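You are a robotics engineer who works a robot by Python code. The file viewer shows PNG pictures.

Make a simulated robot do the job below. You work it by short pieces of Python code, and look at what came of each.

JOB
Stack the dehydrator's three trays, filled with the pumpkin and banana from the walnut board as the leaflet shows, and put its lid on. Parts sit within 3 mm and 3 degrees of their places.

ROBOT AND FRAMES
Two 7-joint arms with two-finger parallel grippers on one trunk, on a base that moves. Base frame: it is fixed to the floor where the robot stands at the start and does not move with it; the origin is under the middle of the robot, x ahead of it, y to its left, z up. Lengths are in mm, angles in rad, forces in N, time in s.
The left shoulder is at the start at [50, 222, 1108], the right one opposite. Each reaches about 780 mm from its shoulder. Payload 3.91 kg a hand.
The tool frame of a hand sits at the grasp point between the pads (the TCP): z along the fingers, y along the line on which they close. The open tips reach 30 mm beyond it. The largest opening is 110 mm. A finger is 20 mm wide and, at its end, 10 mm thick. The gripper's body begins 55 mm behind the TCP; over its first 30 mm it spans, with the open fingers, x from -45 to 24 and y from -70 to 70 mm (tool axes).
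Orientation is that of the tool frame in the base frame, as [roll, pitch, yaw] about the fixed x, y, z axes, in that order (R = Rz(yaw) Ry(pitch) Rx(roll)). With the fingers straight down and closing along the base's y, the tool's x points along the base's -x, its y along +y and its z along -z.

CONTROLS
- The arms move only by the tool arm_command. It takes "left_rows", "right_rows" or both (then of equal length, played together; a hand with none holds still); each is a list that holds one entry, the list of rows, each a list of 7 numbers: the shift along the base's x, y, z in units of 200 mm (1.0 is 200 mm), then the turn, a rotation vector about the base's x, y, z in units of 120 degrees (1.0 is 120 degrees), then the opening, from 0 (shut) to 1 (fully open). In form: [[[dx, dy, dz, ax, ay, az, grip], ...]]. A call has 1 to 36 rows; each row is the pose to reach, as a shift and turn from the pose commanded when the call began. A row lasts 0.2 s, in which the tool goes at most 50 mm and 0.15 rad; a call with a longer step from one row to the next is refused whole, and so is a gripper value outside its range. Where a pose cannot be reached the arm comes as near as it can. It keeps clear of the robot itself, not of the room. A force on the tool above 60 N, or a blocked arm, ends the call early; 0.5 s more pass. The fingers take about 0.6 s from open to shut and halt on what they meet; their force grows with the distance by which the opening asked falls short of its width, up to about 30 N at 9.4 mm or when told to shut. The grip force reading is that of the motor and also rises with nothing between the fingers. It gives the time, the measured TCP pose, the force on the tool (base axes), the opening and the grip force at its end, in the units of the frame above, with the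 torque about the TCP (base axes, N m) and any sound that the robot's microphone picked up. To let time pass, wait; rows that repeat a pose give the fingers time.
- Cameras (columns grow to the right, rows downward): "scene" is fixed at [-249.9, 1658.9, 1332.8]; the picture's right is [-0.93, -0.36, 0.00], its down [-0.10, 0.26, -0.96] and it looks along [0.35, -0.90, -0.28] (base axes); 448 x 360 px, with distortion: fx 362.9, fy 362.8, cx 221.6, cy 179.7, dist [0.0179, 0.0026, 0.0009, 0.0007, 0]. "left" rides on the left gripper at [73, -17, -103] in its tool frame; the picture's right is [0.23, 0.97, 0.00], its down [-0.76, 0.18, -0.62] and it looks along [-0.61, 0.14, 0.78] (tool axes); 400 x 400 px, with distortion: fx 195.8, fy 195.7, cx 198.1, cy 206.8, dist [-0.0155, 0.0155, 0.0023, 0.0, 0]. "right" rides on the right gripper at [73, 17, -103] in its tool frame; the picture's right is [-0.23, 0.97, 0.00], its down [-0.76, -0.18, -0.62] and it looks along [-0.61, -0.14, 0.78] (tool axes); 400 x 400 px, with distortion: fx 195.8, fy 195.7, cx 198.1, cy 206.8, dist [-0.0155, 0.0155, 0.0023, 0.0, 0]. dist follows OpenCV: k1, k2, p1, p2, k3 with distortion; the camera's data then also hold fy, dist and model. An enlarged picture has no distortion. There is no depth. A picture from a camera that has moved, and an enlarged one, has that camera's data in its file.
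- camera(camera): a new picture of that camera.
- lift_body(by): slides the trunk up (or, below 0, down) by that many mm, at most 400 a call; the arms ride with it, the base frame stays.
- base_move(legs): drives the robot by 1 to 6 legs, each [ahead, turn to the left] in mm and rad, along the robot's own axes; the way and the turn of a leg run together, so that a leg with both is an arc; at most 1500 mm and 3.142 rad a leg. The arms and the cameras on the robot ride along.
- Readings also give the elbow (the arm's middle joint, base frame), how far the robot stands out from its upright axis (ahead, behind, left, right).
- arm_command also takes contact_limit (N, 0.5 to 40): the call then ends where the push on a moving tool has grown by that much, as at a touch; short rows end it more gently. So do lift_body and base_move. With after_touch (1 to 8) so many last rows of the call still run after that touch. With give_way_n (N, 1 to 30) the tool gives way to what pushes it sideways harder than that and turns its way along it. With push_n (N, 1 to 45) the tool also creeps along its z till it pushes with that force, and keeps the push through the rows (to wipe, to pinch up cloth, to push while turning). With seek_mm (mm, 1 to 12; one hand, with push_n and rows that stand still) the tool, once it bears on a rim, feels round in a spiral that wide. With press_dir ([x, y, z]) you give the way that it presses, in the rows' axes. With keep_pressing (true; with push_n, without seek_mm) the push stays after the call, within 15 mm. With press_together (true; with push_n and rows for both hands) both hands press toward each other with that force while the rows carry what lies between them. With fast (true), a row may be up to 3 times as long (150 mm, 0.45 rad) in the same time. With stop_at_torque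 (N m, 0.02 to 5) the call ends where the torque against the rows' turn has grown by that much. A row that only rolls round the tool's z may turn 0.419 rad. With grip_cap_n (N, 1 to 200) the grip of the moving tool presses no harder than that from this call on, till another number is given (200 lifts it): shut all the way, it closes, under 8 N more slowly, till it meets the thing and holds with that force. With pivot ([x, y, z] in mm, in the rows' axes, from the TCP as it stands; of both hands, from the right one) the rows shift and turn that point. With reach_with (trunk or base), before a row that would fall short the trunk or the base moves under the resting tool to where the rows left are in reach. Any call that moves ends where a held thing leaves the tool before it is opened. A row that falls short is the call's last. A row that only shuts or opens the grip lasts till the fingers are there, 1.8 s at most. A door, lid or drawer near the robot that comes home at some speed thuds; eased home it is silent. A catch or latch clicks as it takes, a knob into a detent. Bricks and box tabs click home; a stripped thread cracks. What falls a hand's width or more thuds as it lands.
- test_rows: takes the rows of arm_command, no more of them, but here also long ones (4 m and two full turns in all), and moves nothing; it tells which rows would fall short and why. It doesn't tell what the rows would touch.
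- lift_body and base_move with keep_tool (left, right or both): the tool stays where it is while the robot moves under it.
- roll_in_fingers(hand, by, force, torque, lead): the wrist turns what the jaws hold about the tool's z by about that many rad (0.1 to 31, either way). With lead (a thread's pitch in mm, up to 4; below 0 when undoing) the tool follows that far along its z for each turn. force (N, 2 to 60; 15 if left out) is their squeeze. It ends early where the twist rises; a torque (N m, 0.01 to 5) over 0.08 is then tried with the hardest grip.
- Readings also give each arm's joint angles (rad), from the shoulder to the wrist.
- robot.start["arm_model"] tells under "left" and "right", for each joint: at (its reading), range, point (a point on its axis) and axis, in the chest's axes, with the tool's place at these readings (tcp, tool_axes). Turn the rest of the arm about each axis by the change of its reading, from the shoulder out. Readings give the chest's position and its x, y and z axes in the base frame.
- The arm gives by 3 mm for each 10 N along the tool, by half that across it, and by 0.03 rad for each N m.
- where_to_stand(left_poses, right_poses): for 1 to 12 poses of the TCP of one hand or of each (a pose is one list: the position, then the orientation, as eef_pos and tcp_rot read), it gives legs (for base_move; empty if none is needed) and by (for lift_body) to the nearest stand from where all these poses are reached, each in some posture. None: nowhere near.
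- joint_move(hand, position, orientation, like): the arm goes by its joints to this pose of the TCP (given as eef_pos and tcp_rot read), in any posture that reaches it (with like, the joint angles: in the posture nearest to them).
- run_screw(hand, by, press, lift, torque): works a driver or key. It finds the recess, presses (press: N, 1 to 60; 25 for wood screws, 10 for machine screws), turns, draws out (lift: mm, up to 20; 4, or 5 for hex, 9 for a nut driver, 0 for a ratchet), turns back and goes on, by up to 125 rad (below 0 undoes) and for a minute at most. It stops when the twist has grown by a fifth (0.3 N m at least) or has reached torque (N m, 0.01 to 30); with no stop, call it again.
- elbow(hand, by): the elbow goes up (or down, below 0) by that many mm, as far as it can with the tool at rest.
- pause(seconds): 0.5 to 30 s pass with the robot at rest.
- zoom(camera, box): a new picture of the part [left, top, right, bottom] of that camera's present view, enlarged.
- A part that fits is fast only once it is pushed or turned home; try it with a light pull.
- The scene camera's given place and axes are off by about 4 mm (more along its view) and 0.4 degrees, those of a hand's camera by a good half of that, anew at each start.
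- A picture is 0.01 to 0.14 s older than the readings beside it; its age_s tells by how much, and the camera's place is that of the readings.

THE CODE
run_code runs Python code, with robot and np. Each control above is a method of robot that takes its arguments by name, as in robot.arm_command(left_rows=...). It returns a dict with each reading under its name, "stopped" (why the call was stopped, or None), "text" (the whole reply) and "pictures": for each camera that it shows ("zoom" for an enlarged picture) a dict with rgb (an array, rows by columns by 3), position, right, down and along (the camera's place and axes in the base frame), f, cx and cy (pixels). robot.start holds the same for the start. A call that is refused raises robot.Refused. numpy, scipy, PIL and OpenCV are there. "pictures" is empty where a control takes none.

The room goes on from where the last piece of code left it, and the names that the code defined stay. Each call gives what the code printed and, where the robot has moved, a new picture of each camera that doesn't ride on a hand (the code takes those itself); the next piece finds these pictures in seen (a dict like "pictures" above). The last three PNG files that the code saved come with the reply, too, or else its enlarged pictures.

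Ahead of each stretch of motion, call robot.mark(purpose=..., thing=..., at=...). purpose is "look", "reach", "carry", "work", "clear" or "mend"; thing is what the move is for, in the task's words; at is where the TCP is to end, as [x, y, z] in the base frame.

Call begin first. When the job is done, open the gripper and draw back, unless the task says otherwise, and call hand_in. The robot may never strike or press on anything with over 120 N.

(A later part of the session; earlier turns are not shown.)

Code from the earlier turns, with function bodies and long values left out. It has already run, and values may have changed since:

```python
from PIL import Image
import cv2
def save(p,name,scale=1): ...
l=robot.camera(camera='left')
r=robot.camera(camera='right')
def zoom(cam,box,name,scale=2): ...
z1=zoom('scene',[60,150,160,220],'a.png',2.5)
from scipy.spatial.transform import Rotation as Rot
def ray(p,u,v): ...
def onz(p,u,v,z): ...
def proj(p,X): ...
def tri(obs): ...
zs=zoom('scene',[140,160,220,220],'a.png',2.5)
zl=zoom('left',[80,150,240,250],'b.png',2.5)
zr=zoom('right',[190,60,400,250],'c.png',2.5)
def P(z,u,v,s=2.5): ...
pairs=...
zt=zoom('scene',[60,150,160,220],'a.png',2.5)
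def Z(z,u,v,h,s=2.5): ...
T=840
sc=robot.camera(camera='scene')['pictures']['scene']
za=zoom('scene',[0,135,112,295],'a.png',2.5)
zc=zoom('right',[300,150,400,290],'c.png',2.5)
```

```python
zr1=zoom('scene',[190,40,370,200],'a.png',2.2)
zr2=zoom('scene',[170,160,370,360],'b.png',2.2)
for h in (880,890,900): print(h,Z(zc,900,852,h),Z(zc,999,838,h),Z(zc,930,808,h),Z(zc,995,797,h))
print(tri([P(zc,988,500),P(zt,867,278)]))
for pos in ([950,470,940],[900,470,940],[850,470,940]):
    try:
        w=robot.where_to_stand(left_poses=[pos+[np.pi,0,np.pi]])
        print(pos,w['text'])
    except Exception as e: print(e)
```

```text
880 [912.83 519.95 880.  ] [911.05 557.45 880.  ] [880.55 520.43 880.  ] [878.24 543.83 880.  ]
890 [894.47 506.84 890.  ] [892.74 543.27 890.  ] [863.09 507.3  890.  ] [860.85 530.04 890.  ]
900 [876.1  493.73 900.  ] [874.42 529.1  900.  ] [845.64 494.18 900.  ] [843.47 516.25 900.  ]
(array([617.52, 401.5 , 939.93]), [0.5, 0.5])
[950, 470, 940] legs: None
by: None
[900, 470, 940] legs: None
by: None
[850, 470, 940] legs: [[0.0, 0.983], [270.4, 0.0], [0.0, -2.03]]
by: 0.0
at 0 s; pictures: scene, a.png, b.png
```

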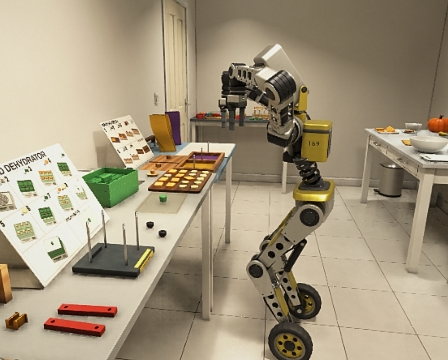

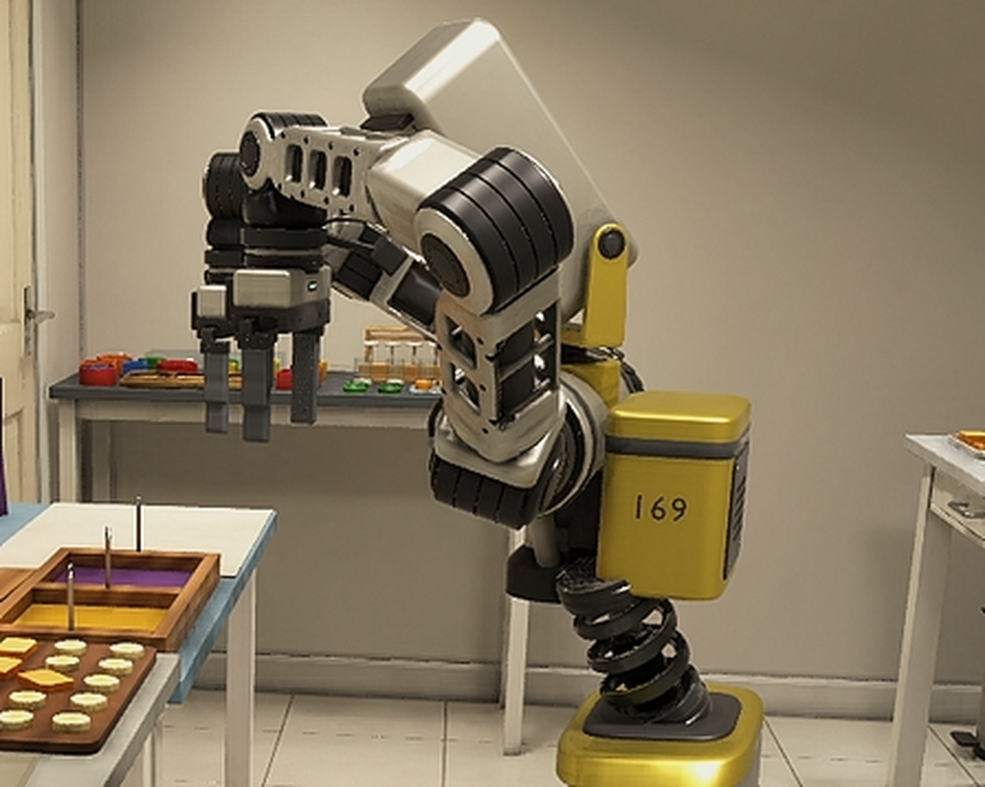

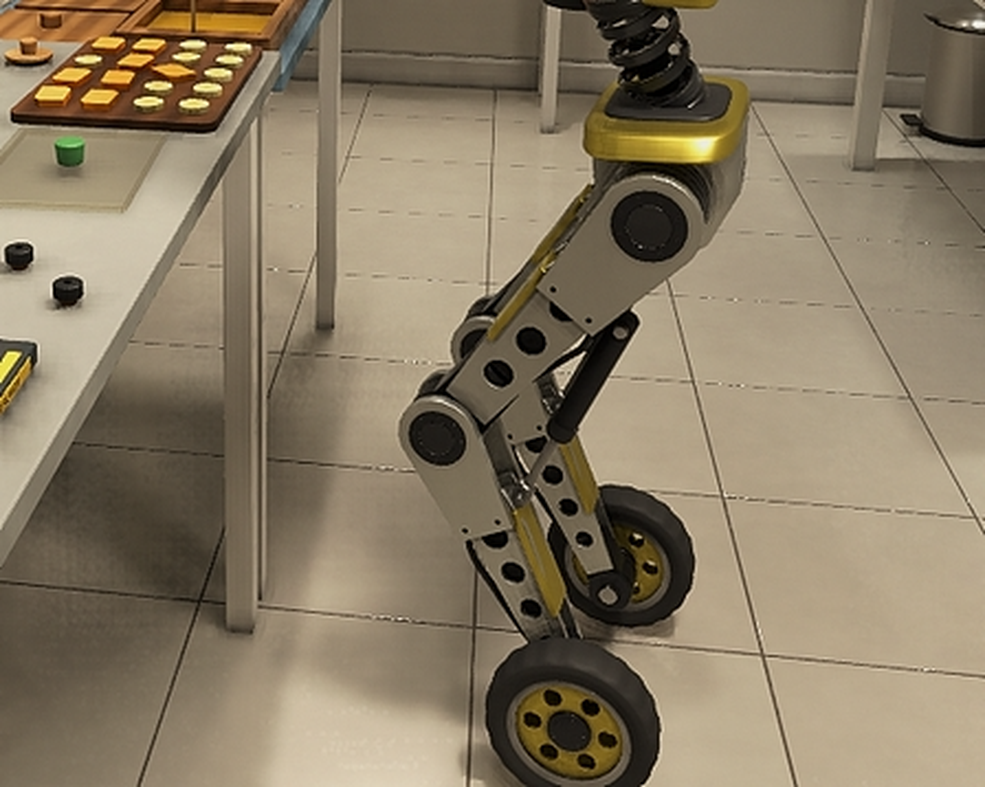

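```python
def ony(p,u,v,y,s=2.2):
    o,d=ray(*P(p,u,v,s)); return o+d*(y-o[1])/d[1]
print('hip top front',ony(zr1,560,750,100),ony(zr1,580,700,-100),'hip back',ony(zr1,755,735,100))
print('spring',ony(zr1,560,590,0),ony(zr1,590,660,0),ony(zr1,705,680,0))
print('black thing',ony(zr1,507,590,0),ony(zr1,510,550,0))
print('pack',ony(zr1,600,580,100),ony(zr1,722,598,100))
print('hip joint',ony(zr2,648,225,150),'knee',ony(zr2,438,437,170),ony(zr2,400,430,170),'wheel',ony(zr2,570,730,200), onz(*P(zr2,570,730,2.2),95),onz(*P(zr2,625,555,2.2),95))
print('leg',onz(*P(zr2,240,630,2.2),0))
nv=np.array([np.cos(np.radians(13.3)),np.sin(np.radians(13.3))]);tv=np.array([-nv[1],nv[0]])
def nt(p): return np.array([p[:2]@nv-403,p[:2]@tv])
def xy(n,t): return (n+403)*nv+t*tv
def stand(legs):
    x,y,h=0,0,0
    for a,b in legs:
        if abs(b)<1e-6: x+=a*np.cos(h);y+=a*np.sin(h)
        else: r=a/b;x+=r*(np.sin(h+b)-np.sin(h));y+=-r*(np.cos(h+b)-np.cos(h))
        h+=b
    return x,y,h
def Rtool(yaw,tilt=0):
    # yaw: direction in which the camera looks (tool -x); tilt: fingers swung towards that direction
    return Rot.from_euler('z',yaw)*Rot.from_euler('y',-tilt)*Rot.from_matrix(np.diag([-1,1,-1.]))
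for hand in ('left','right'):
  for n in (560,600,645):
    for tilt in (0,15,30):
        pose=list(xy(n,296))+[950]+list(Rtool(np.radians(13.3),np.radians(tilt)).as_euler('xyz'))
        w=robot.where_to_stand(**{hand+'_poses':[pose]})
        if w['legs'] is None: print(hand,n,tilt,None);continue
        x,y,h=stand(w['legs']);print(hand,n,tilt,nt(np.array([x,y])),round(np.degrees(h)-13.3),w['by'])
zb=zoom('right',[345,225,400,280],'c.png',2)
```

```text
hip top front [  7.1  100.   819.88] [  22.89 -100.    809.54] hip back [-160.9   100.    853.72]
spring [ 32.39  -0.   945.14] [  0.3   0.  879.7] [-106.43    0.    871.04]
black thing [ 82.73   0.   940.88] [ 81.73   0.   979.9 ]
pack [-19.11 100.   980.45] [-123.62  100.    973.21]
hip joint [-74.41 150.   732.65] knee [150.8  170.   433.88] [198.46 170.   433.35] wheel [-31.84 200.    92.  ] [-32.37 203.53  95.  ] [ -38.15 -174.3    95.  ]
leg [461.97  62.95   0.  ]
left 560 0 [-205.31  184.49] -73 0.0
left 560 15 [-205.31  184.49] -73 0.0
left 560 30 [-205.31  184.49] -43 0.0
left 600 0 None
left 600 15 [-205.31  184.49] -73 0.0
left 600 30 [-205.31  184.49] -73 0.0
left 645 0 None
left 645 15 None
left 645 30 [-205.31  184.49] -73 0.0
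right 560 0 [-187.98  257.41] 77 0.0
right 560 15 [-187.98  257.41] 77 0.0
right 560 30 [-205.31  184.49] 77 0.0
right 600 0 None
right 600 15 [-187.98  257.41] 77 0.0
right 600 30 [-187.98  257.41] 77 0.0
right 645 0 None
right 645 15 None
right 645 30 [-187.98  257.41] 77 0.0
at 0 s; pictures: scene, c.png
```

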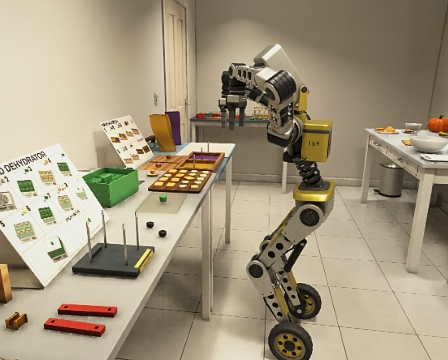

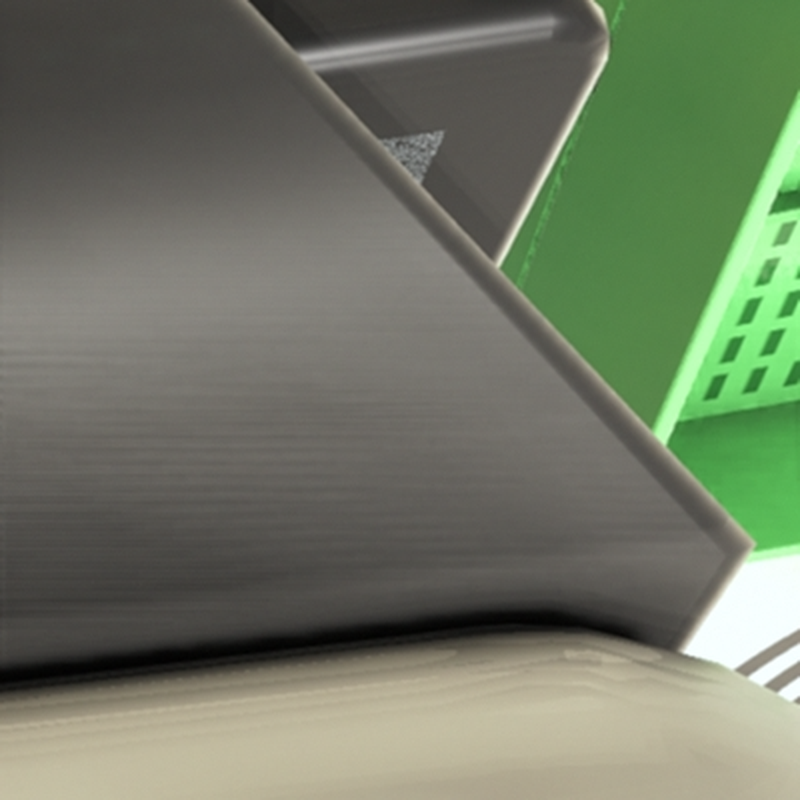

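```python
zh=zoom('scene',[275,160,355,240],'a.png',2.5)
zk=zoom('left',[40,0,220,80],'b.png',2)
st=robot.start
p0=np.array(st['left_eef_pos']); R0t=Rot.from_euler('xyz',st['left_tcp_rot'])
def row(p,R,g,p0,R0):
    return list((np.array(p)-p0)/200)+list((R*R0.inv()).as_rotvec()/np.radians(120))+[g]
sh=np.array([50,222.])
for d in (550,565,575,585):
    a=np.radians(70)
    p=list(sh+d*np.array([np.cos(a),np.sin(a)]))+[950]
    rows=[row([300,350,1080],Rtool(np.radians(80)),1,p0,R0t),row([300,500,1000],Rtool(np.radians(165)),1,p0,R0t),row(p,Rtool(np.radians(165)),1,p0,R0t)]
    print(d,robot.test_rows(left_rows=[rows])['text'])
```

```text
550 every row is in reach
565 every row is in reach
575 every row is in reach
585 every row is in reach
at 0 s; pictures: scene, a.png, b.png
```

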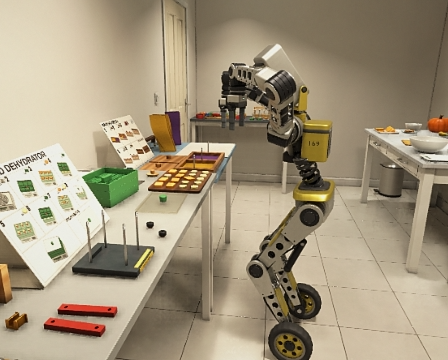

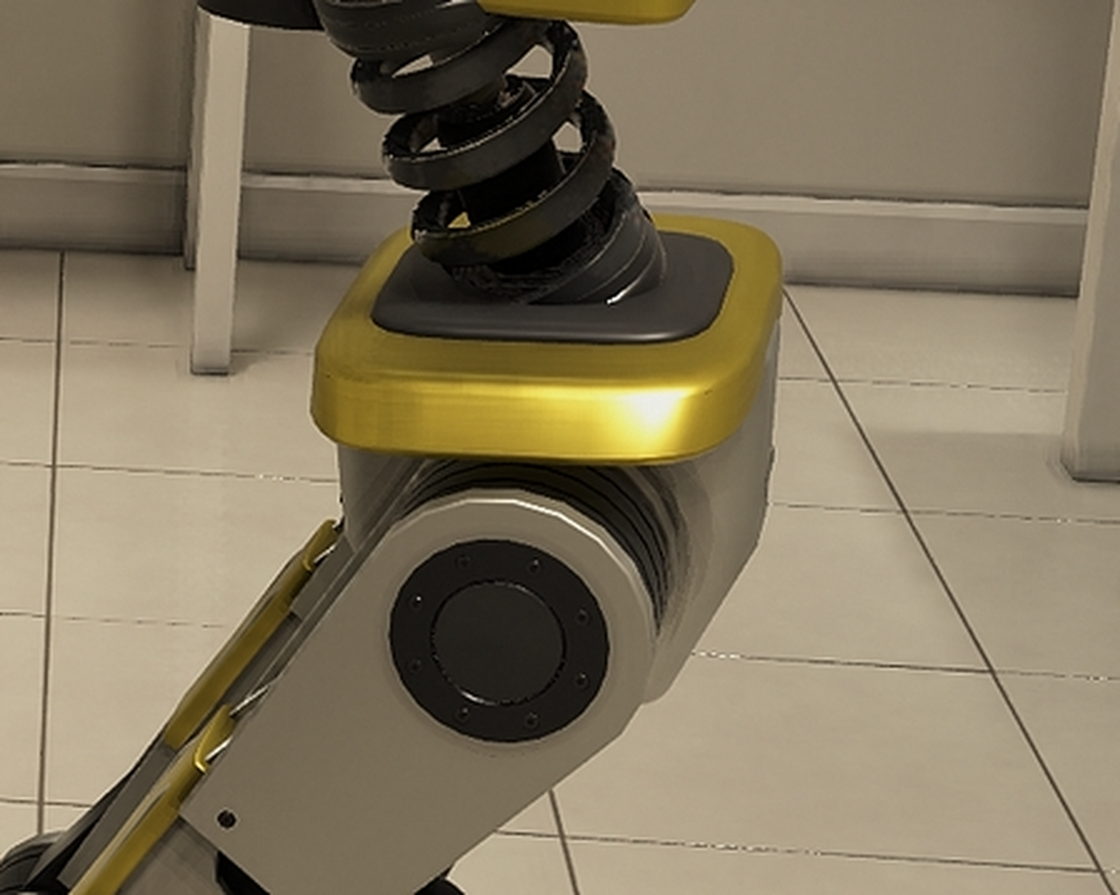

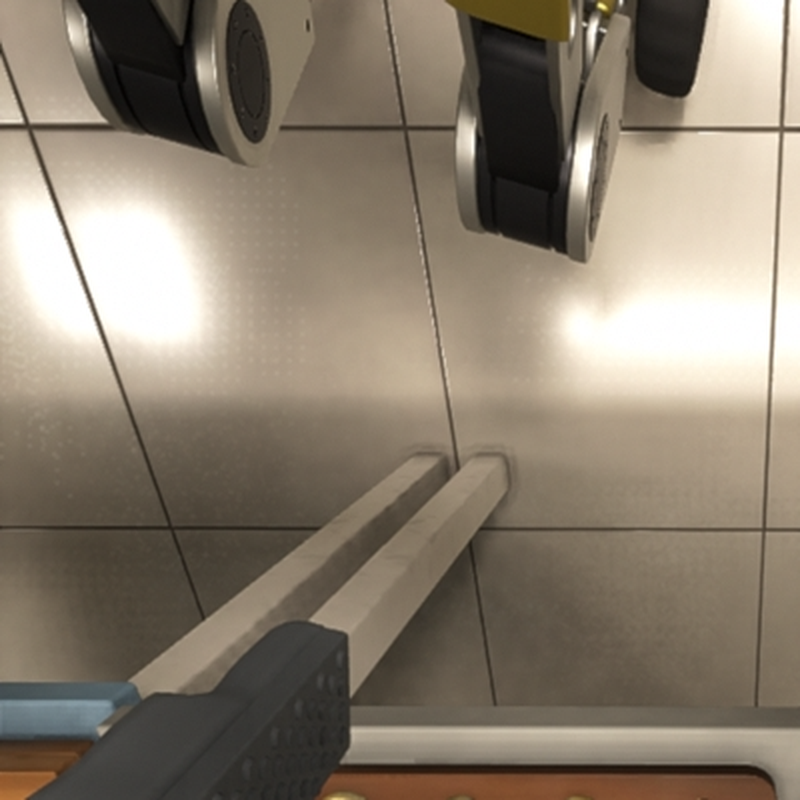

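```python
print('left knee',tri([P(zk,598,175,2),P(zr2,438,437,2.2)]))
print('knee tips',[Z(zk,u,v,440,2) for u,v in [(586,260),(470,232),(255,165),(110,128)]])
print('wheel',[Z(zk,u,v,100,2) for u,v in [(640,80),(695,85)]])
print('thigh',[Z(zk,u,v,530,2) for u,v in [(450,5),(572,38),(583,20)]])
print('table legs',[Z(zk,u,v,0,2) for u,v in [(475,455),(507,455),(510,488)]])
for w in (80,90,100,110):
    print(w,ony(zh,520,385,w-4,2.5),ony(zh,690,215,-w-4,2.5),ony(zh,520,460,w-4,2.5),ony(zh,313,400,w-25,2.5))
print([ony(zh,497,640,y,2.5) for y in (110,130,150)],ony(zh,500,495,130,2.5))
for d in (590,600,615,630):
    a=np.radians(70)
    p=list(sh+d*np.array([np.cos(a),np.sin(a)]))+[950]
    rows=[row([300,350,1080],Rtool(np.radians(80)),1,p0,R0t),row([300,500,1000],Rtool(np.radians(165)),1,p0,R0t),row(p,Rtool(np.radians(165)),1,p0,R0t)]
    print(d,robot.test_rows(left_rows=[rows])['text'])
for p in ([300,185,885],[270,185,885],[240,185,885],[210,185,885],[180,280,885],[150,370,885]):
    rows=[row([300,350,1080],Rtool(np.radians(80)),1,p0,R0t),row([350,350,950],Rtool(np.radians(165)),1,p0,R0t),row(p,Rtool(np.radians(165)),1,p0,R0t)]
    print(p,robot.test_rows(left_rows=[rows])['text'])
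```

```text
left knee (array([142.97, 163.66, 432.06]), [9.2, 9.2])
knee tips [array([184.18, 160.4 , 440.  ]), array([187.26,  74.65, 440.  ]), array([184.19, -76.61, 440.  ]), array([ 186.74, -173.35,  440.  ])]
wheel [array([ 50.04, 157.53, 100.  ]), array([ 41.44, 209.85, 100.  ])]
thigh [array([ 81.12,  74.95, 530.  ]), array([ 78.51, 146.03, 530.  ]), array([ 69.62, 151.31, 530.  ])]
table legs [array([434.53,   6.08,   0.  ]), array([425.15,  46.46,   0.  ]), array([463.51,  53.85,   0.  ])]
80 [-68.99  76.   811.13] [-116.45  -84.    843.25] [-71.15  76.   779.62] [ 16.25  55.   787.58]
90 [-70.14  86.   814.43] [-115.69  -94.    840.44] [-72.28  86.   783.12] [ 14.59  65.   790.98]
100 [-71.28  96.   817.72] [-114.92 -104.    837.63] [-73.41  96.   786.61] [ 12.93  75.   794.38]
110 [-72.42 106.   821.02] [-114.16 -114.    834.83] [-74.54 106.   790.11] [ 11.27  85.   797.78]
[array([-71.22, 110.  , 714.92]), array([-73.53, 130.  , 722.9 ]), array([-75.84, 150.  , 730.88])] [-70.64 130.   783.18]
590 left hand would fall short: row 3 (row 3: the arm is stretched; short by 6.0 mm and 0.0 rad; no clear posture reaches the last pose from here; it does with the tool turned by [0.244, -0.07, 0.0] rad about the base axes; with reach_with the robot looks for a place from which the rows are in reach)
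600 left hand would fall short: row 3 (row 3: the arm is stretched; short by 17.0 mm and 0.0 rad; no clear posture reaches the last pose from here; it does with the tool turned by [0.506, -0.14, 0.0] rad about the base axes; with reach_with the robot looks for a place from which the rows are in reach)
615 left hand would fall short: row 3 (row 3: joint 1 at its end (1 is at the shoulder); short by 32.0 mm and 0.0 rad; no clear posture reaches the last pose from here; it does with the tool turned by [0.506, -0.14, 0.0] rad about the base axes; with reach_with the robot looks for a place from which the rows are in reach)
630 left hand would fall short: row 3 (row 3: the arm is stretched; short by 52.0 mm and 0.0 rad; no clear posture reaches the last pose from here; it does with the tool turned by [0.506, -0.14, 0.0] rad about the base axes; with reach_with the robot looks for a place from which the rows are in reach)
[300, 185, 885] every row is in reach
[270, 185, 885] every row is in reach
[240, 185, 885] left hand would fall short: row 3 (row 3: joint 4 at its end (1 is at the shoulder); short by 53.0 mm and 0.0 rad; the last pose is in reach with the trunk moved by 100.0 mm; with reach_with the robot looks for a place from which the rows are in reach)
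[210, 185, 885] left hand would fall short: row 3 (row 3: joint 4 at its end (1 is at the shoulder); short by 92.0 mm and 0.0 rad; the last pose is in reach with the trunk moved by -200.0 mm; with reach_with the robot looks for a place from which the rows are in reach)
[180, 280, 885] left hand would fall short: row 3 (row 3: joint 4 at its end (1 is at the shoulder); short by 82.0 mm and 0.0 rad; the last pose is in reach with the trunk moved by -200.0 mm; with reach_with the robot looks for a place from which the rows are in reach)
[150, 370, 885] left hand would fall short: row 3 (row 3: joint 4 at its end (1 is at the shoulder); short by 72.0 mm and 0.0 rad; the last pose is in reach with the trunk moved by 100.0 mm; with reach_with the robot looks for a place from which the rows are in reach)
at 0 s; pictures: scene
```

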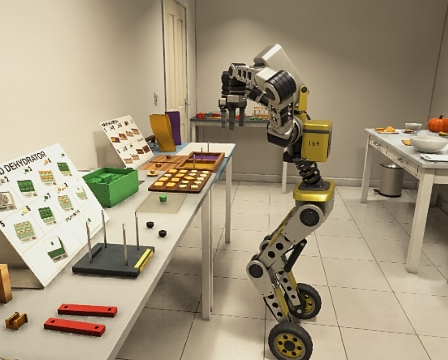

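```python
def show(r,keys=('t','stopped','left_eef_pos','left_tcp_rot','left_ft_force','left_moment','left_opening','left_finger_force','robot x, y, heading','chest position')):
    for k in keys:
        if k in r: print(k,':',np.round(r[k],3).tolist() if isinstance(r[k],(list,np.ndarray)) else r[k],end=' | ')
    print()
tg=xy(-143,292); x0,y0,h0=st['robot x, y, heading']
d=tg-np.array([x0,y0]); a=np.arctan2(d[1],d[0]); print(tg,np.degrees(a),np.linalg.norm(d))
robot.mark(purpose='reach',thing='first tray (drive to the table)',at=[700,505,950])
r=robot.base_move(legs=[[0,float(a-h0)],[float(np.linalg.norm(d)),0]])
print(r['text']); print(nt(np.array(r['robot x, y, heading'])))
L1=robot.camera(camera='left')['pictures']['left'];R1=robot.camera(camera='right')['pictures']['right']
save(L1,'l.png',2);save(R1,'r.png',2)
```

```text
[185.85 343.98] 61.497172964437645 395.7484159628808
t: 9.3
left_eef_pos: [42.7, 606.4, 1156.8]
left_tcp_rot: [-3.141, 0.0, -2.078]
left_ft_force: [1.3, -0.3, 0.1]
left_moment: [0.04, -0.01, -0.02]
left_opening: 110.1
left_finger_force: 0.1
left_joint angles: [0.283, 2.241, 0.475, 2.215, -0.578, 1.684, -2.363]
left_elbow: [-225.6, 520.0, 1299.0]
right_eef_pos: [289.5, 601.1, 1129.6]
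right_tcp_rot: [-3.142, 0.0, -2.076]
right_ft_force: [-0.1, -0.1, 0.3]
right_moment: [0.0, -0.01, -0.01]
right_opening: 110.0
right_finger_force: 0.0
right_joint angles: [2.059, 0.122, -1.405, 1.562, -1.075, 1.777, -1.607]
right_elbow: [520.1, 441.0, 1250.7]
trunk travel left (down, up): [-350.0, 132.0]
robot x, y, heading: [157.4, 287.7, 1.064]
stands out: [389.0, 293.0, 523.0, 294.0]
chest position: [159.8, 287.2, 1107.8]
chest axes: [[0.4868, 0.8735, 0.0], [-0.8735, 0.4868, 0.0], [0.0, 0.0, 1.0]]
stops so far: 1
stopped in leg 2: the robot was blocked (the scanner: something stands in the base's way); the commanded pose is now the measured one
[-183.64  243.77]
at 9 s; pictures: scene, l.png, r.png
```

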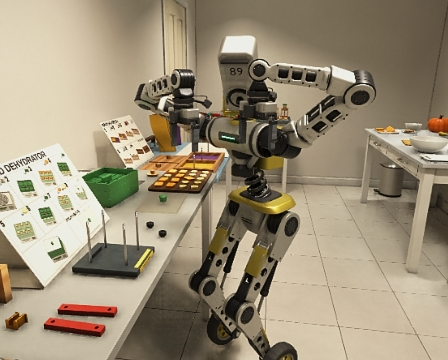

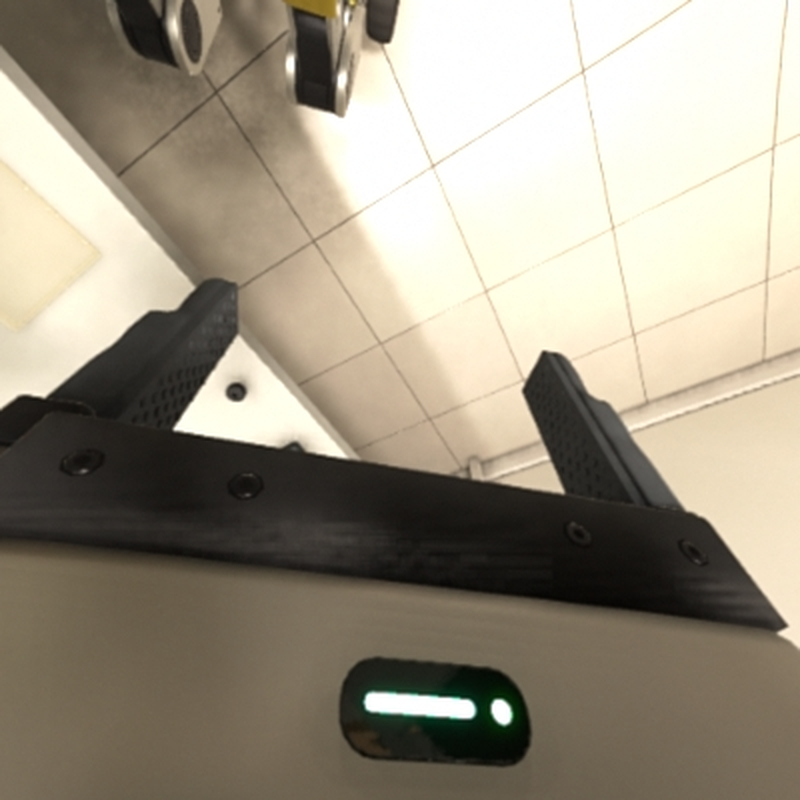

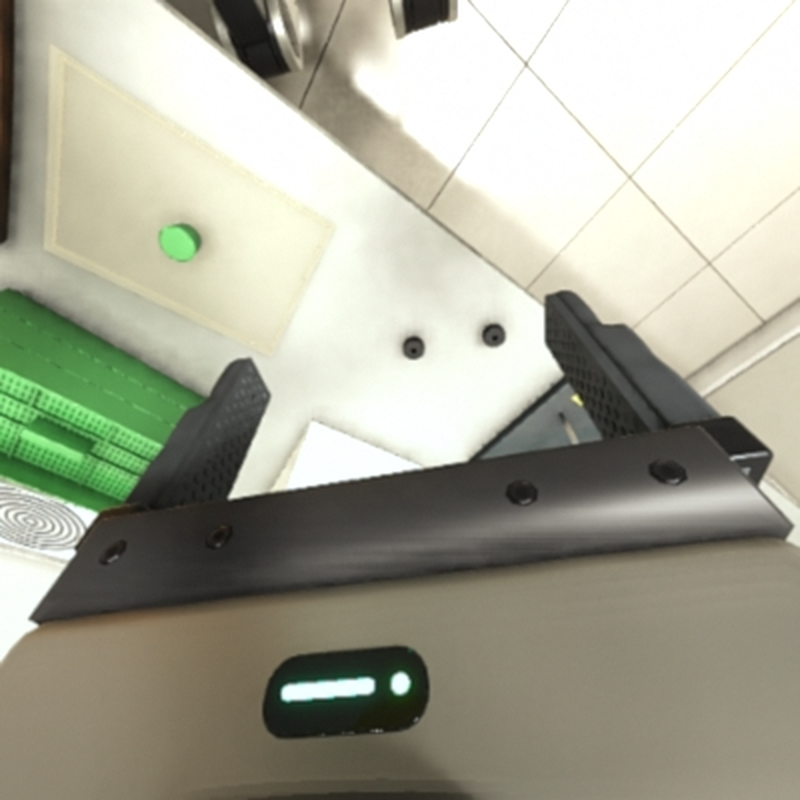

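```python
zA=zoom('right',[0,200,90,290],'a.png',2.5)
zB=zoom('right',[0,120,130,250],'b.png',2.5)
zC=zoom('scene',[190,150,320,260],'c.png',2.2)
print('edge R',[nt(onz(R1,u/2,v/2,840)) for u,v in [(165,0),(300,108),(430,213),(540,305)]])
print('edge L',[nt(onz(L1,u/2,v/2,840)) for u,v in [(0,68),(190,287),(330,440)]])
```

```text
edge R [array([  0.07, 314.07]), array([ -0.13, 415.65]), array([  2.12, 547.08]), array([  6.9 , 696.36])]
edge L [array([  6.95, 343.85]), array([ 14.68, 541.07]), array([ 12.38, 802.14])]
at 9 s; pictures: a.png, b.png, c.png
```

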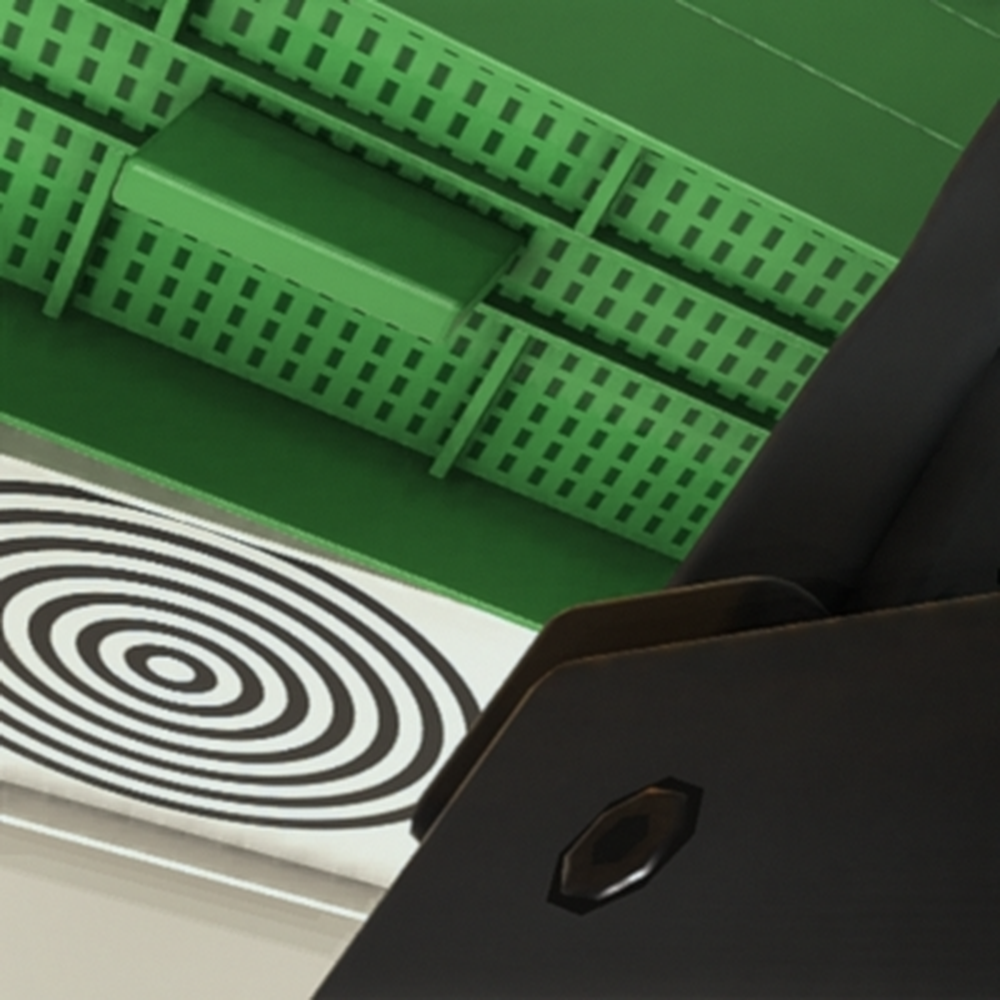

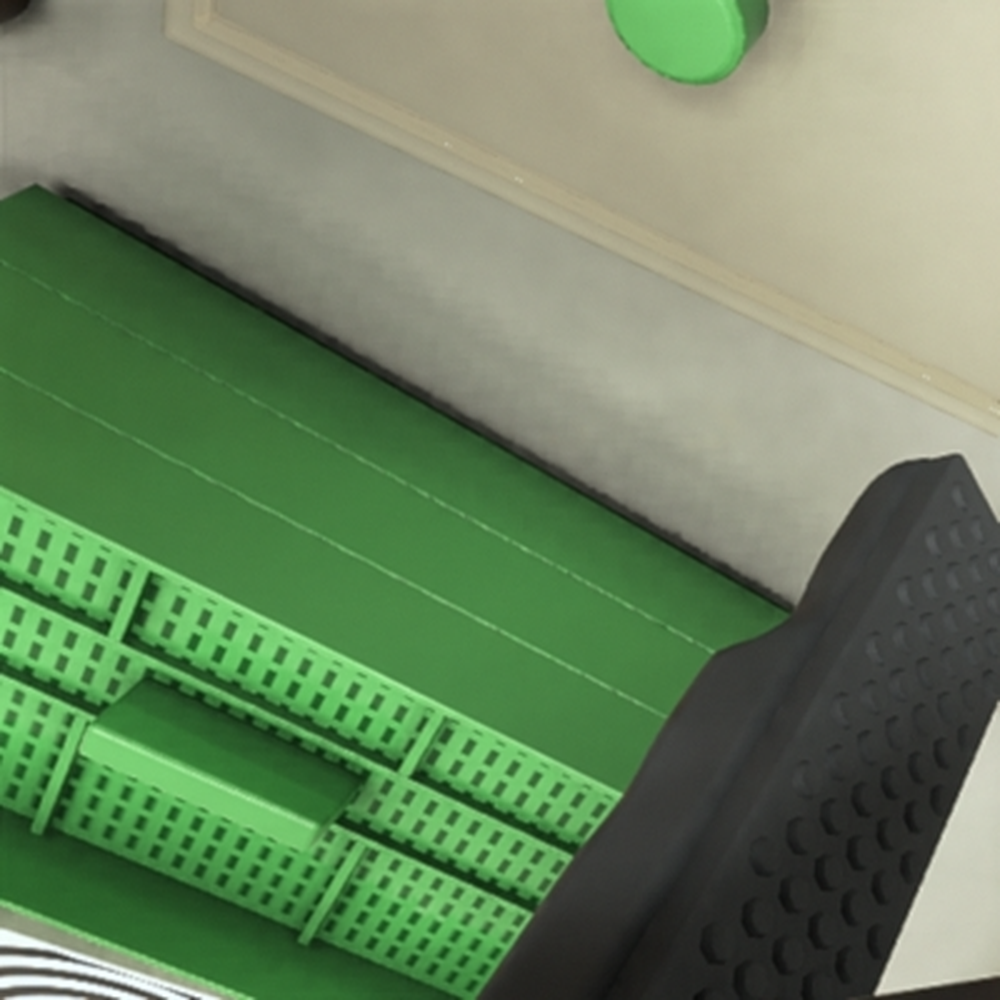

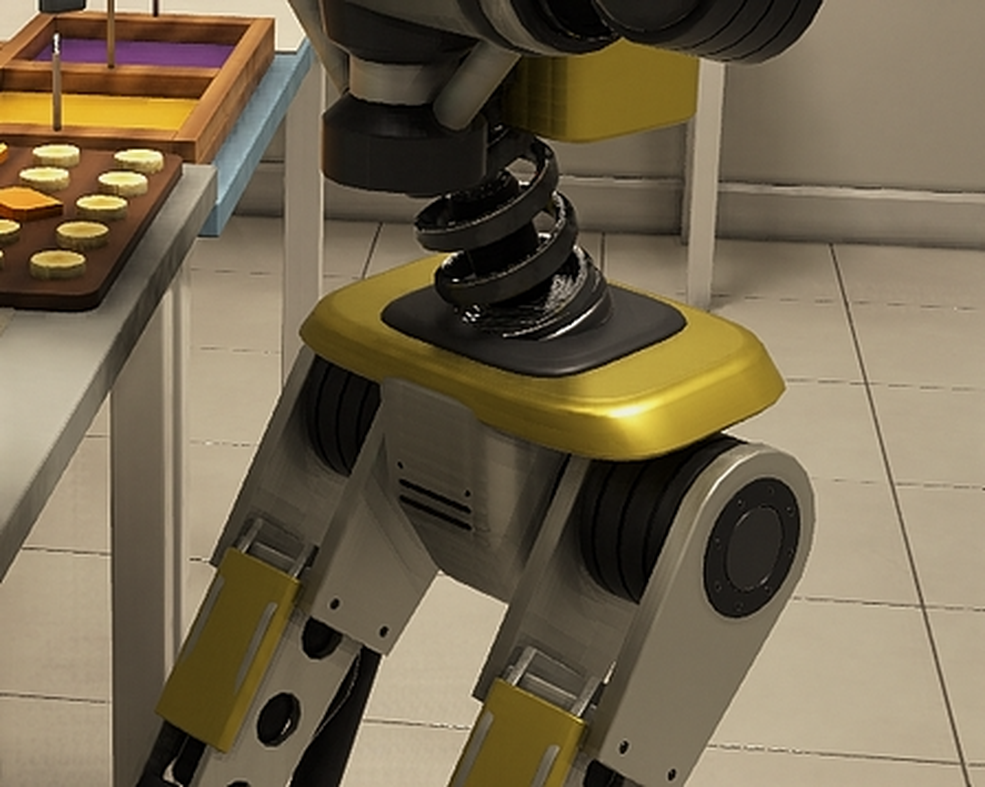

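```python
print('handle top corners',tri([P(zA,113,200),P(zt,548,325)]),tri([P(zA,465,305),P(zt,490,368)]))
for h in (880,890,900,910,920):
    c=Z(zA,172,670,h); far=[Z(zA,u,v,h+8) for u,v in [(0,817),(362,917)]]; near=[Z(zA,u,v,h+8) for u,v in [(0,452),(280,545)]]
    cor=Z(zt,374,280,h+8)
    print(h,'centre',nt(c),'far rim',[nt(f) for f in far],'near rim',[nt(f) for f in near],'scene corner',nt(cor), 'ring',nt(Z(zc,900,852,h)),nt(Z(zc,999,838,h)))
for h in (905,910,915): print(h,[nt(Z(zA,u,v,h)) for u,v in [(52,316),(437,475),(522,325),(118,148),(587,235),(165,38)]])
# hip
cx,cy,ch=r['robot x, y, heading']
def torob(X,pose):
    d=X[:2]-np.array(pose[:2]);c,s_=np.cos(pose[2]),np.sin(pose[2]);return np.array([c*d[0]+s_*d[1],-s_*d[0]+c*d[1],X[2]])
for h in (790,800,810): print(h,[torob(Z(zC,u,v,h,2.2),r['robot x, y, heading']) for u,v in [(300,335),(630,460),(785,390),(700,430)]])
for h in (720,730,740): print(h,torob(Z(zC,755,548,h,2.2),r['robot x, y, heading']))
```

```text
handle top corners (array([698.86, 485.34, 935.39]), [0.8, 0.8]) (array([680.99, 539.81, 934.95]), [0.0, 0.0])
880 centre [657.36 304.84] far rim [array([746.24, 274.62]), array([747.03, 364.9 ])] near rim [array([567.28, 268.19]), array([568.41, 326.5 ])] scene corner [569.07  93.74] ring [604.97 296.01] [611.86 332.91]
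890 centre [637.44 309.74] far rim [array([723.29, 280.51]), array([724.06, 368.18])] near rim [array([549.51, 274.26]), array([550.61, 330.89])] scene corner [550.33 129.22] ring [584.08 287.47] [590.77 323.33]
900 centre [617.53 314.64] far rim [array([700.33, 286.4 ]), array([701.08, 371.45])] near rim [array([531.75, 280.34]), array([532.82, 335.27])] scene corner [531.59 164.7 ] ring [563.19 278.94] [569.69 313.75]
910 centre [597.61 319.54] far rim [array([677.38, 292.29]), array([678.1 , 374.72])] near rim [array([513.99, 286.42]), array([515.02, 339.66])] scene corner [512.85 200.18] ring [542.3 270.4] [548.61 304.17]
920 centre [577.7  324.44] far rim [array([654.42, 298.18]), array([655.12, 377.99])] near rim [array([496.22, 292.49]), array([497.22, 344.04])] scene corner [494.1  235.66] ring [521.41 261.87] [527.52 294.59]
905 [array([480.26, 285.82]), array([490.18, 360.68]), array([426.82, 368.63]), array([417.94, 294.08]), array([390.74, 375.32]), array([380.85, 299.55])]
910 [array([472.25, 288.74]), array([482.01, 362.46]), array([419.62, 370.29]), array([410.88, 296.89]), array([384.09, 376.88]), array([374.35, 302.27])]
915 [array([464.23, 291.67]), array([473.85, 364.25]), array([412.42, 371.95]), array([403.81, 299.69]), array([377.44, 378.44]), array([367.85, 304.98])]
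790 [array([ -28.24, -165.94,  790.  ]), array([-30.1 , 114.14, 790.  ]), array([-185.82,   97.25,  790.  ]), array([-95.7 , 108.51, 790.  ])]
800 [array([  -9.27, -144.06,  800.  ]), array([-11.1 , 130.85, 800.  ]), array([-163.95,  114.28,  800.  ]), array([-75.49, 125.33, 800.  ])]
810 [array([   9.69, -122.18,  810.  ]), array([  7.9 , 147.57, 810.  ]), array([-142.09,  131.31,  810.  ]), array([-55.29, 142.16, 810.  ])]
720 [-116.44  136.65  720.  ]
730 [-98.2 151.1 730. ]
740 [-79.96 165.54 740.  ]
at 9 s; pictures: none, as the robot has not moved
```

```python
TH=np.radians(13.3)
def stand(legs,pose):
    x,y,h=pose
    for a,b in legs:
        if abs(b)<1e-6: x+=a*np.cos(h);y+=a*np.sin(h)
        else: rr=a/b;x+=rr*(np.sin(h+b)-np.sin(h));y+=-rr*(np.cos(h+b)-np.cos(h))
        h+=b
    return x,y,h
cur=r['robot x, y, heading']
import time
t0=time.time()
for hand in ('left','right'):
  for n,t in ((540,321),(560,321),(575,321),(592,321),(610,321),(640,321),(575,400),(592,400),(575,500),(592,500),(610,500),(592,250)):
        pose=list(xy(n,t))+[950]+list(Rtool(TH+np.pi/2*(1 if hand=='left' else -1)).as_euler('xyz'))
        w=robot.where_to_stand(**{hand+'_poses':[pose]})
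        if w['legs'] is None: print(hand,n,t,None);continue
        x,y,h=stand(w['legs'],cur);print(hand,n,t,nt(np.array([x,y])),round(np.degrees(h)-13.3),w['by'])
print(time.time()-t0)
```

```text
left 540 321 None
left 560 321 None
left 575 321 None
left 592 321 None
left 610 321 None
left 640 321 None
left 575 400 None
left 592 400 None
left 575 500 None
left 592 500 None
left 610 500 None
left 592 250 None
right 540 321 [-188.52  349.76] 78 0.0
right 560 321 [-188.52  349.76] 78 0.0
right 575 321 [-188.52  349.76] 78 0.0
right 592 321 [-188.52  349.76] 78 0.0
right 610 321 None
right 640 321 None
right 575 400 [-188.52  349.76] 78 0.0
right 592 400 [-188.52  349.76] 78 0.0
right 575 500 [-193.41  455.65] 78 0.0
right 592 500 None
right 610 500 None
right 592 250 None
7.943810224533081
at 9 s; pictures: scene
```

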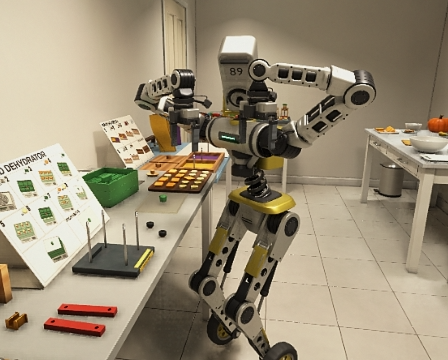

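```python
for n in (380,420,450,480,510,540):
  for (tl,tr) in ((520,80),(600,160),(450,250)):
        pl=list(xy(n,tl))+[950]+list(Rtool(TH+np.pi/2).as_euler('xyz'))
        pr=list(xy(n,tr))+[950]+list(Rtool(TH-np.pi/2).as_euler('xyz'))
        w=robot.where_to_stand(left_poses=[pl],right_poses=[pr])
        if w['legs'] is None: print(n,tl,tr,None);continue
        x,y,h=stand(w['legs'],cur);print(n,tl,tr,nt(np.array([x,y])),round(np.degrees(h)-13.3),w['by'])
print(w['text'])
```

```text
380 520 80 None
380 600 160 None
380 450 250 None
420 520 80 None
420 600 160 None
420 450 250 None
450 520 80 None
450 600 160 None
450 450 250 None
480 520 80 None
480 600 160 None
480 450 250 None
510 520 80 None
510 600 160 None
510 450 250 None
540 520 80 None
540 600 160 None
540 450 250 None
legs: None
by: None
at 9 s; pictures: scene
```

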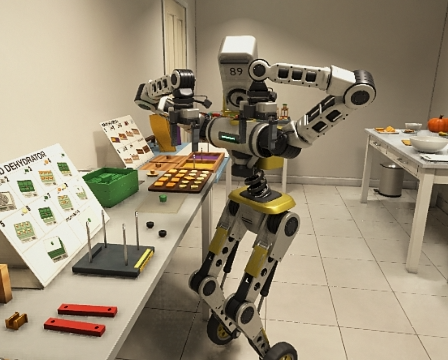

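```python
for n in (150,200,250,300,340):
  for (tl,tr) in ((520,80),(450,250),(250,0)):
        pl=list(xy(n,tl))+[1000]+list(Rtool(TH+np.pi/2).as_euler('xyz'))
        pr=list(xy(n,tr))+[1000]+list(Rtool(TH-np.pi/2).as_euler('xyz'))
        w=robot.where_to_stand(left_poses=[pl],right_poses=[pr])
        if w['legs'] is None: print(n,tl,tr,None);continue
        x,y,h=stand(w['legs'],cur);print(n,tl,tr,nt(np.array([x,y])),round(np.degrees(h)-13.3),w['by'])
for n in (300,380,450,500):
  for t in (100,321):
        pl=list(xy(n,t))+[950]+list(Rtool(TH+np.pi/2).as_euler('xyz'))
        w=robot.where_to_stand(left_poses=[pl])
        if w['legs'] is None: print('L',n,t,None);continue
        x,y,h=stand(w['legs'],cur);print('L',n,t,nt(np.array([x,y])),round(np.degrees(h)-13.3),w['by'])
```

```text
150 520 80 [-183.64  243.77] 33 -100.0
150 450 250 [-183.64  243.77] 33 100.0
150 250 0 [-234.15  188.33] 33 100.0
200 520 80 [-183.64  243.77] 33 0.0
200 450 250 [-183.64  243.77] 33 0.0
200 250 0 [-234.15  188.33] 18 100.0
250 520 80 [-183.64  243.77] 18 0.0
250 450 250 [-183.64  243.77] 18 0.0
250 250 0 [-183.64  243.77] -12 0.0
300 520 80 [-183.64  243.77] 18 100.0
300 450 250 [-183.64  243.77] 18 100.0
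300 250 0 [-183.64  243.77] -12 100.0
340 520 80 [-183.64  243.77] 18 100.0
340 450 250 [-183.64  243.77] 18 100.0
340 250 0 [-183.64  243.77] -12 100.0
L 300 100 [-234.15  188.33] -42 0.0
L 300 321 [-183.64  243.77] -12 0.0
L 380 100 [-234.15  188.33] -42 0.0
L 380 321 [-183.64  243.77] -12 0.0
L 450 100 [-234.15  188.33] -42 0.0
L 450 321 [-234.15  188.33] -42 0.0
L 500 100 None
L 500 321 [-234.15  188.33] -42 0.0
at 9 s; pictures: scene
```

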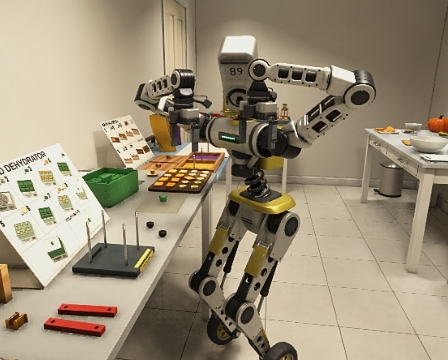

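```python
legs=[[-22,-0.35],[0,float(np.radians(-96.5-47.7)+0.35)]]
x,y,h=stand(legs,cur);print(nt(np.array([x,y])),np.degrees(h)-13.3)
legs+=[[-110,0],[0,float(np.radians(16.5))]]
x,y,h=stand(legs,cur);print(nt(np.array([x,y])),np.degrees(h)-13.3)
robot.mark(purpose='reach',thing='first tray (park beside the table)',at=[700,505,950])
r=robot.base_move(legs=legs)
print(r['text']); cur=r['robot x, y, heading'];print(nt(np.array(cur)),np.degrees(cur[2])-13.3)
L2=robot.camera(camera='left')['pictures']['left'];R2=robot.camera(camera='right')['pictures']['right']
save(L2,'l.png',2);save(R2,'r.png',2)
```

```text
[-200.97  230.41] -96.53729059808039
[-188.45  339.69] -80.03729059808039
t: 17.8
left_eef_pos: [458.6, 276.9, 1157.2]
left_tcp_rot: [-3.14, 0.0, 1.988]
left_ft_force: [0.3, 0.1, 0.2]
left_moment: [0.01, 0.03, -0.01]
left_opening: 110.1
left_finger_force: 0.1
left_joint angles: [0.281, 2.239, 0.475, 2.215, -0.579, 1.686, -2.363]
left_elbow: [550.9, 542.3, 1298.1]
right_eef_pos: [306.5, 83.7, 1129.7]
right_tcp_rot: [3.141, 0.0, 1.987]
right_ft_force: [-0.2, -0.2, -1.4]
right_moment: [0.03, -0.03, -0.01]
right_opening: 110.0
right_finger_force: 0.1
right_joint angles: [2.059, 0.12, -1.405, 1.56, -1.077, 1.778, -1.607]
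right_elbow: [38.6, -3.1, 1250.8]
trunk travel left (down, up): [-350.0, 132.0]
robot x, y, heading: [129.8, 377.2, -1.156]
stands out: [390.0, 293.0, 524.0, 294.0]
chest position: [132.0, 377.4, 1107.8]
chest axes: [[0.404, -0.9148, -0.0002], [0.9148, 0.404, 0.0002], [-0.0001, -0.0003, 1.0]]
stops so far: 1
[-189.91  337.22] -79.53392111712316
at 18 s; pictures: scene, l.png, r.png
```

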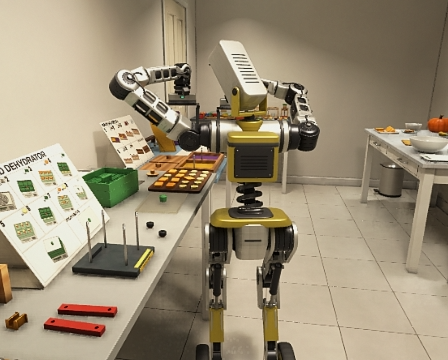

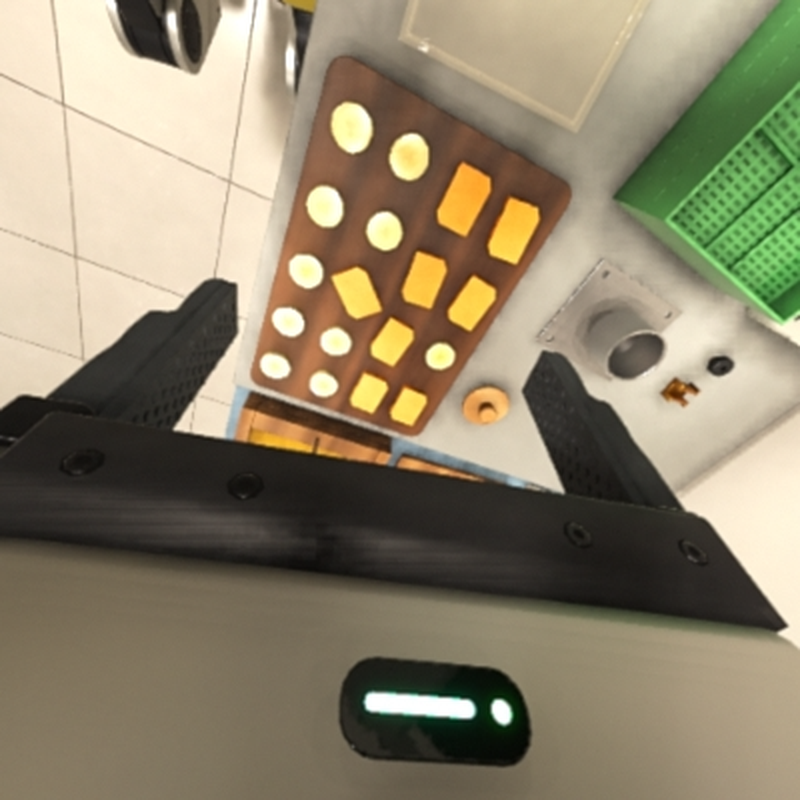

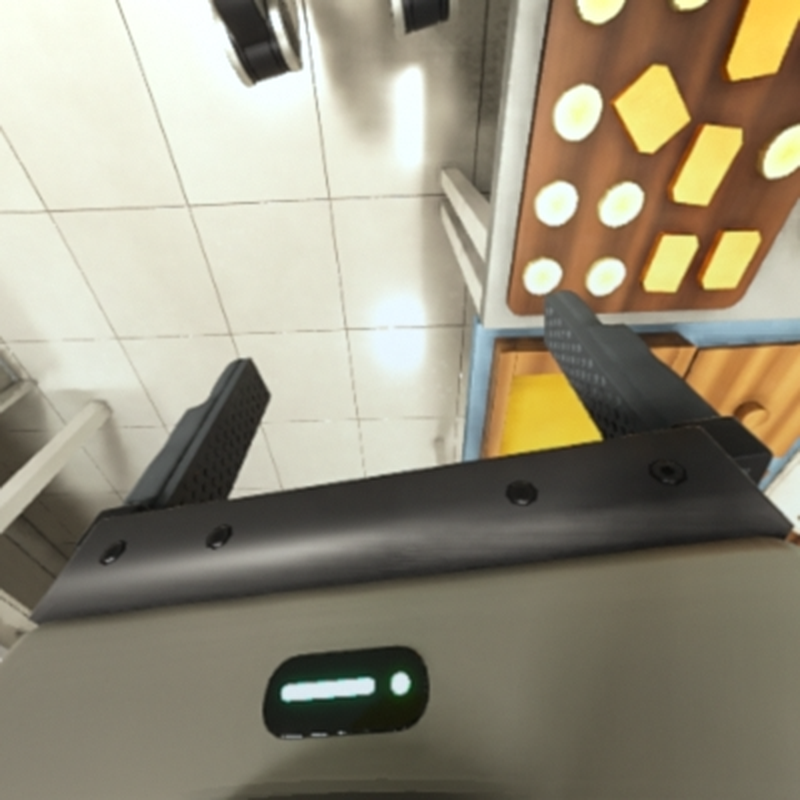

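```python
def zm(cam,box): return robot.zoom(camera=cam,box=box)['pictures']['zoom']
V2={'L':[zm('left',b) for b in ([140,30,290,180],[110,110,260,260],[290,20,400,170],[250,110,370,230])],'R':[zm('right',b) for b in ([250,0,400,150],[240,60,400,180])]}
ft1=zm('left',[75,125,142,192]);ft2=zm('left',[245,160,312,227])
Image.fromarray(np.hstack([ft1['rgb'],ft2['rgb']])).resize((1600,800),Image.LANCZOS).save('a.png')
Image.fromarray(np.hstack([V2['L'][2]['rgb'],V2['L'][3]['rgb']])).resize((1600,800),Image.LANCZOS).save('b.png')
def W(n,t,z): return np.array([*xy(n,t),z])
def ortho(ps,z,nr,tr,res=0.5):
    # picture as seen from the table's front: up = +n, right = -t
    if isinstance(ps,dict): ps=[ps]
    ns=np.arange(nr[1],nr[0],-res);ts=np.arange(tr[1],tr[0],-res)
    Tt,N=np.meshgrid(ts,ns)
    X=np.stack([(N+403)*nv[0]+Tt*tv[0],(N+403)*nv[1]+Tt*tv[1],np.full(N.shape,float(z))],-1).reshape(-1,3)
    out=np.zeros(N.shape+(3,),np.uint8)
    for p in ps:
        uv=proj(p,X).reshape(N.shape+(2,)).astype(np.float32)
        h,w=p['rgb'].shape[:2]
        ok=(uv[...,0]>=0)&(uv[...,0]<=w-1)&(uv[...,1]>=0)&(uv[...,1]<=h-1)&(((X-p['position'])@p['along']).reshape(N.shape)>0)
        im=cv2.remap(np.ascontiguousarray(p['rgb']),uv[...,0],uv[...,1],cv2.INTER_CUBIC)
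        out[ok]=im[ok]
    return out
def grid(im,nr,tr,res,step=20):
    im=im.copy()
    for n in np.arange(np.ceil(nr[0]/step)*step,nr[1],step):
        y=int(round((nr[1]-n)/res));cv2.line(im,(0,y),(12,y),(255,0,0),1);cv2.putText(im,str(int(n)),(14,y+4),0,0.4,(255,0,0),1)
    for t in np.arange(np.ceil(tr[0]/step)*step,tr[1],step):
        x=int(round((tr[1]-t)/res));cv2.line(im,(x,0),(x,12),(255,0,0),1);cv2.putText(im,str(int(t)),(x-10,24),0,0.4,(255,0,0),1)
    return im
nr,tr=(0,270),(-90,260)
o1=ortho([L2]+V2['L'][:2],864,nr,tr);o2=ortho([R2]+V2['R'],864,nr,tr)
Image.fromarray(np.hstack([grid(o1,nr,tr,.5),grid(o2,nr,tr,.5)])).save('c.png')
print(r['left_tcp_rot'],r['left_eef_pos'],L2['position'],L2['along'])
```

```text
[-3.14, 0.0, 1.988] [458.6, 276.9, 1157.2] [ 413.5  334.6 1259.8] [ 0.38 -0.5  -0.78]
at 18 s; pictures: a.png, b.png, c.png
```

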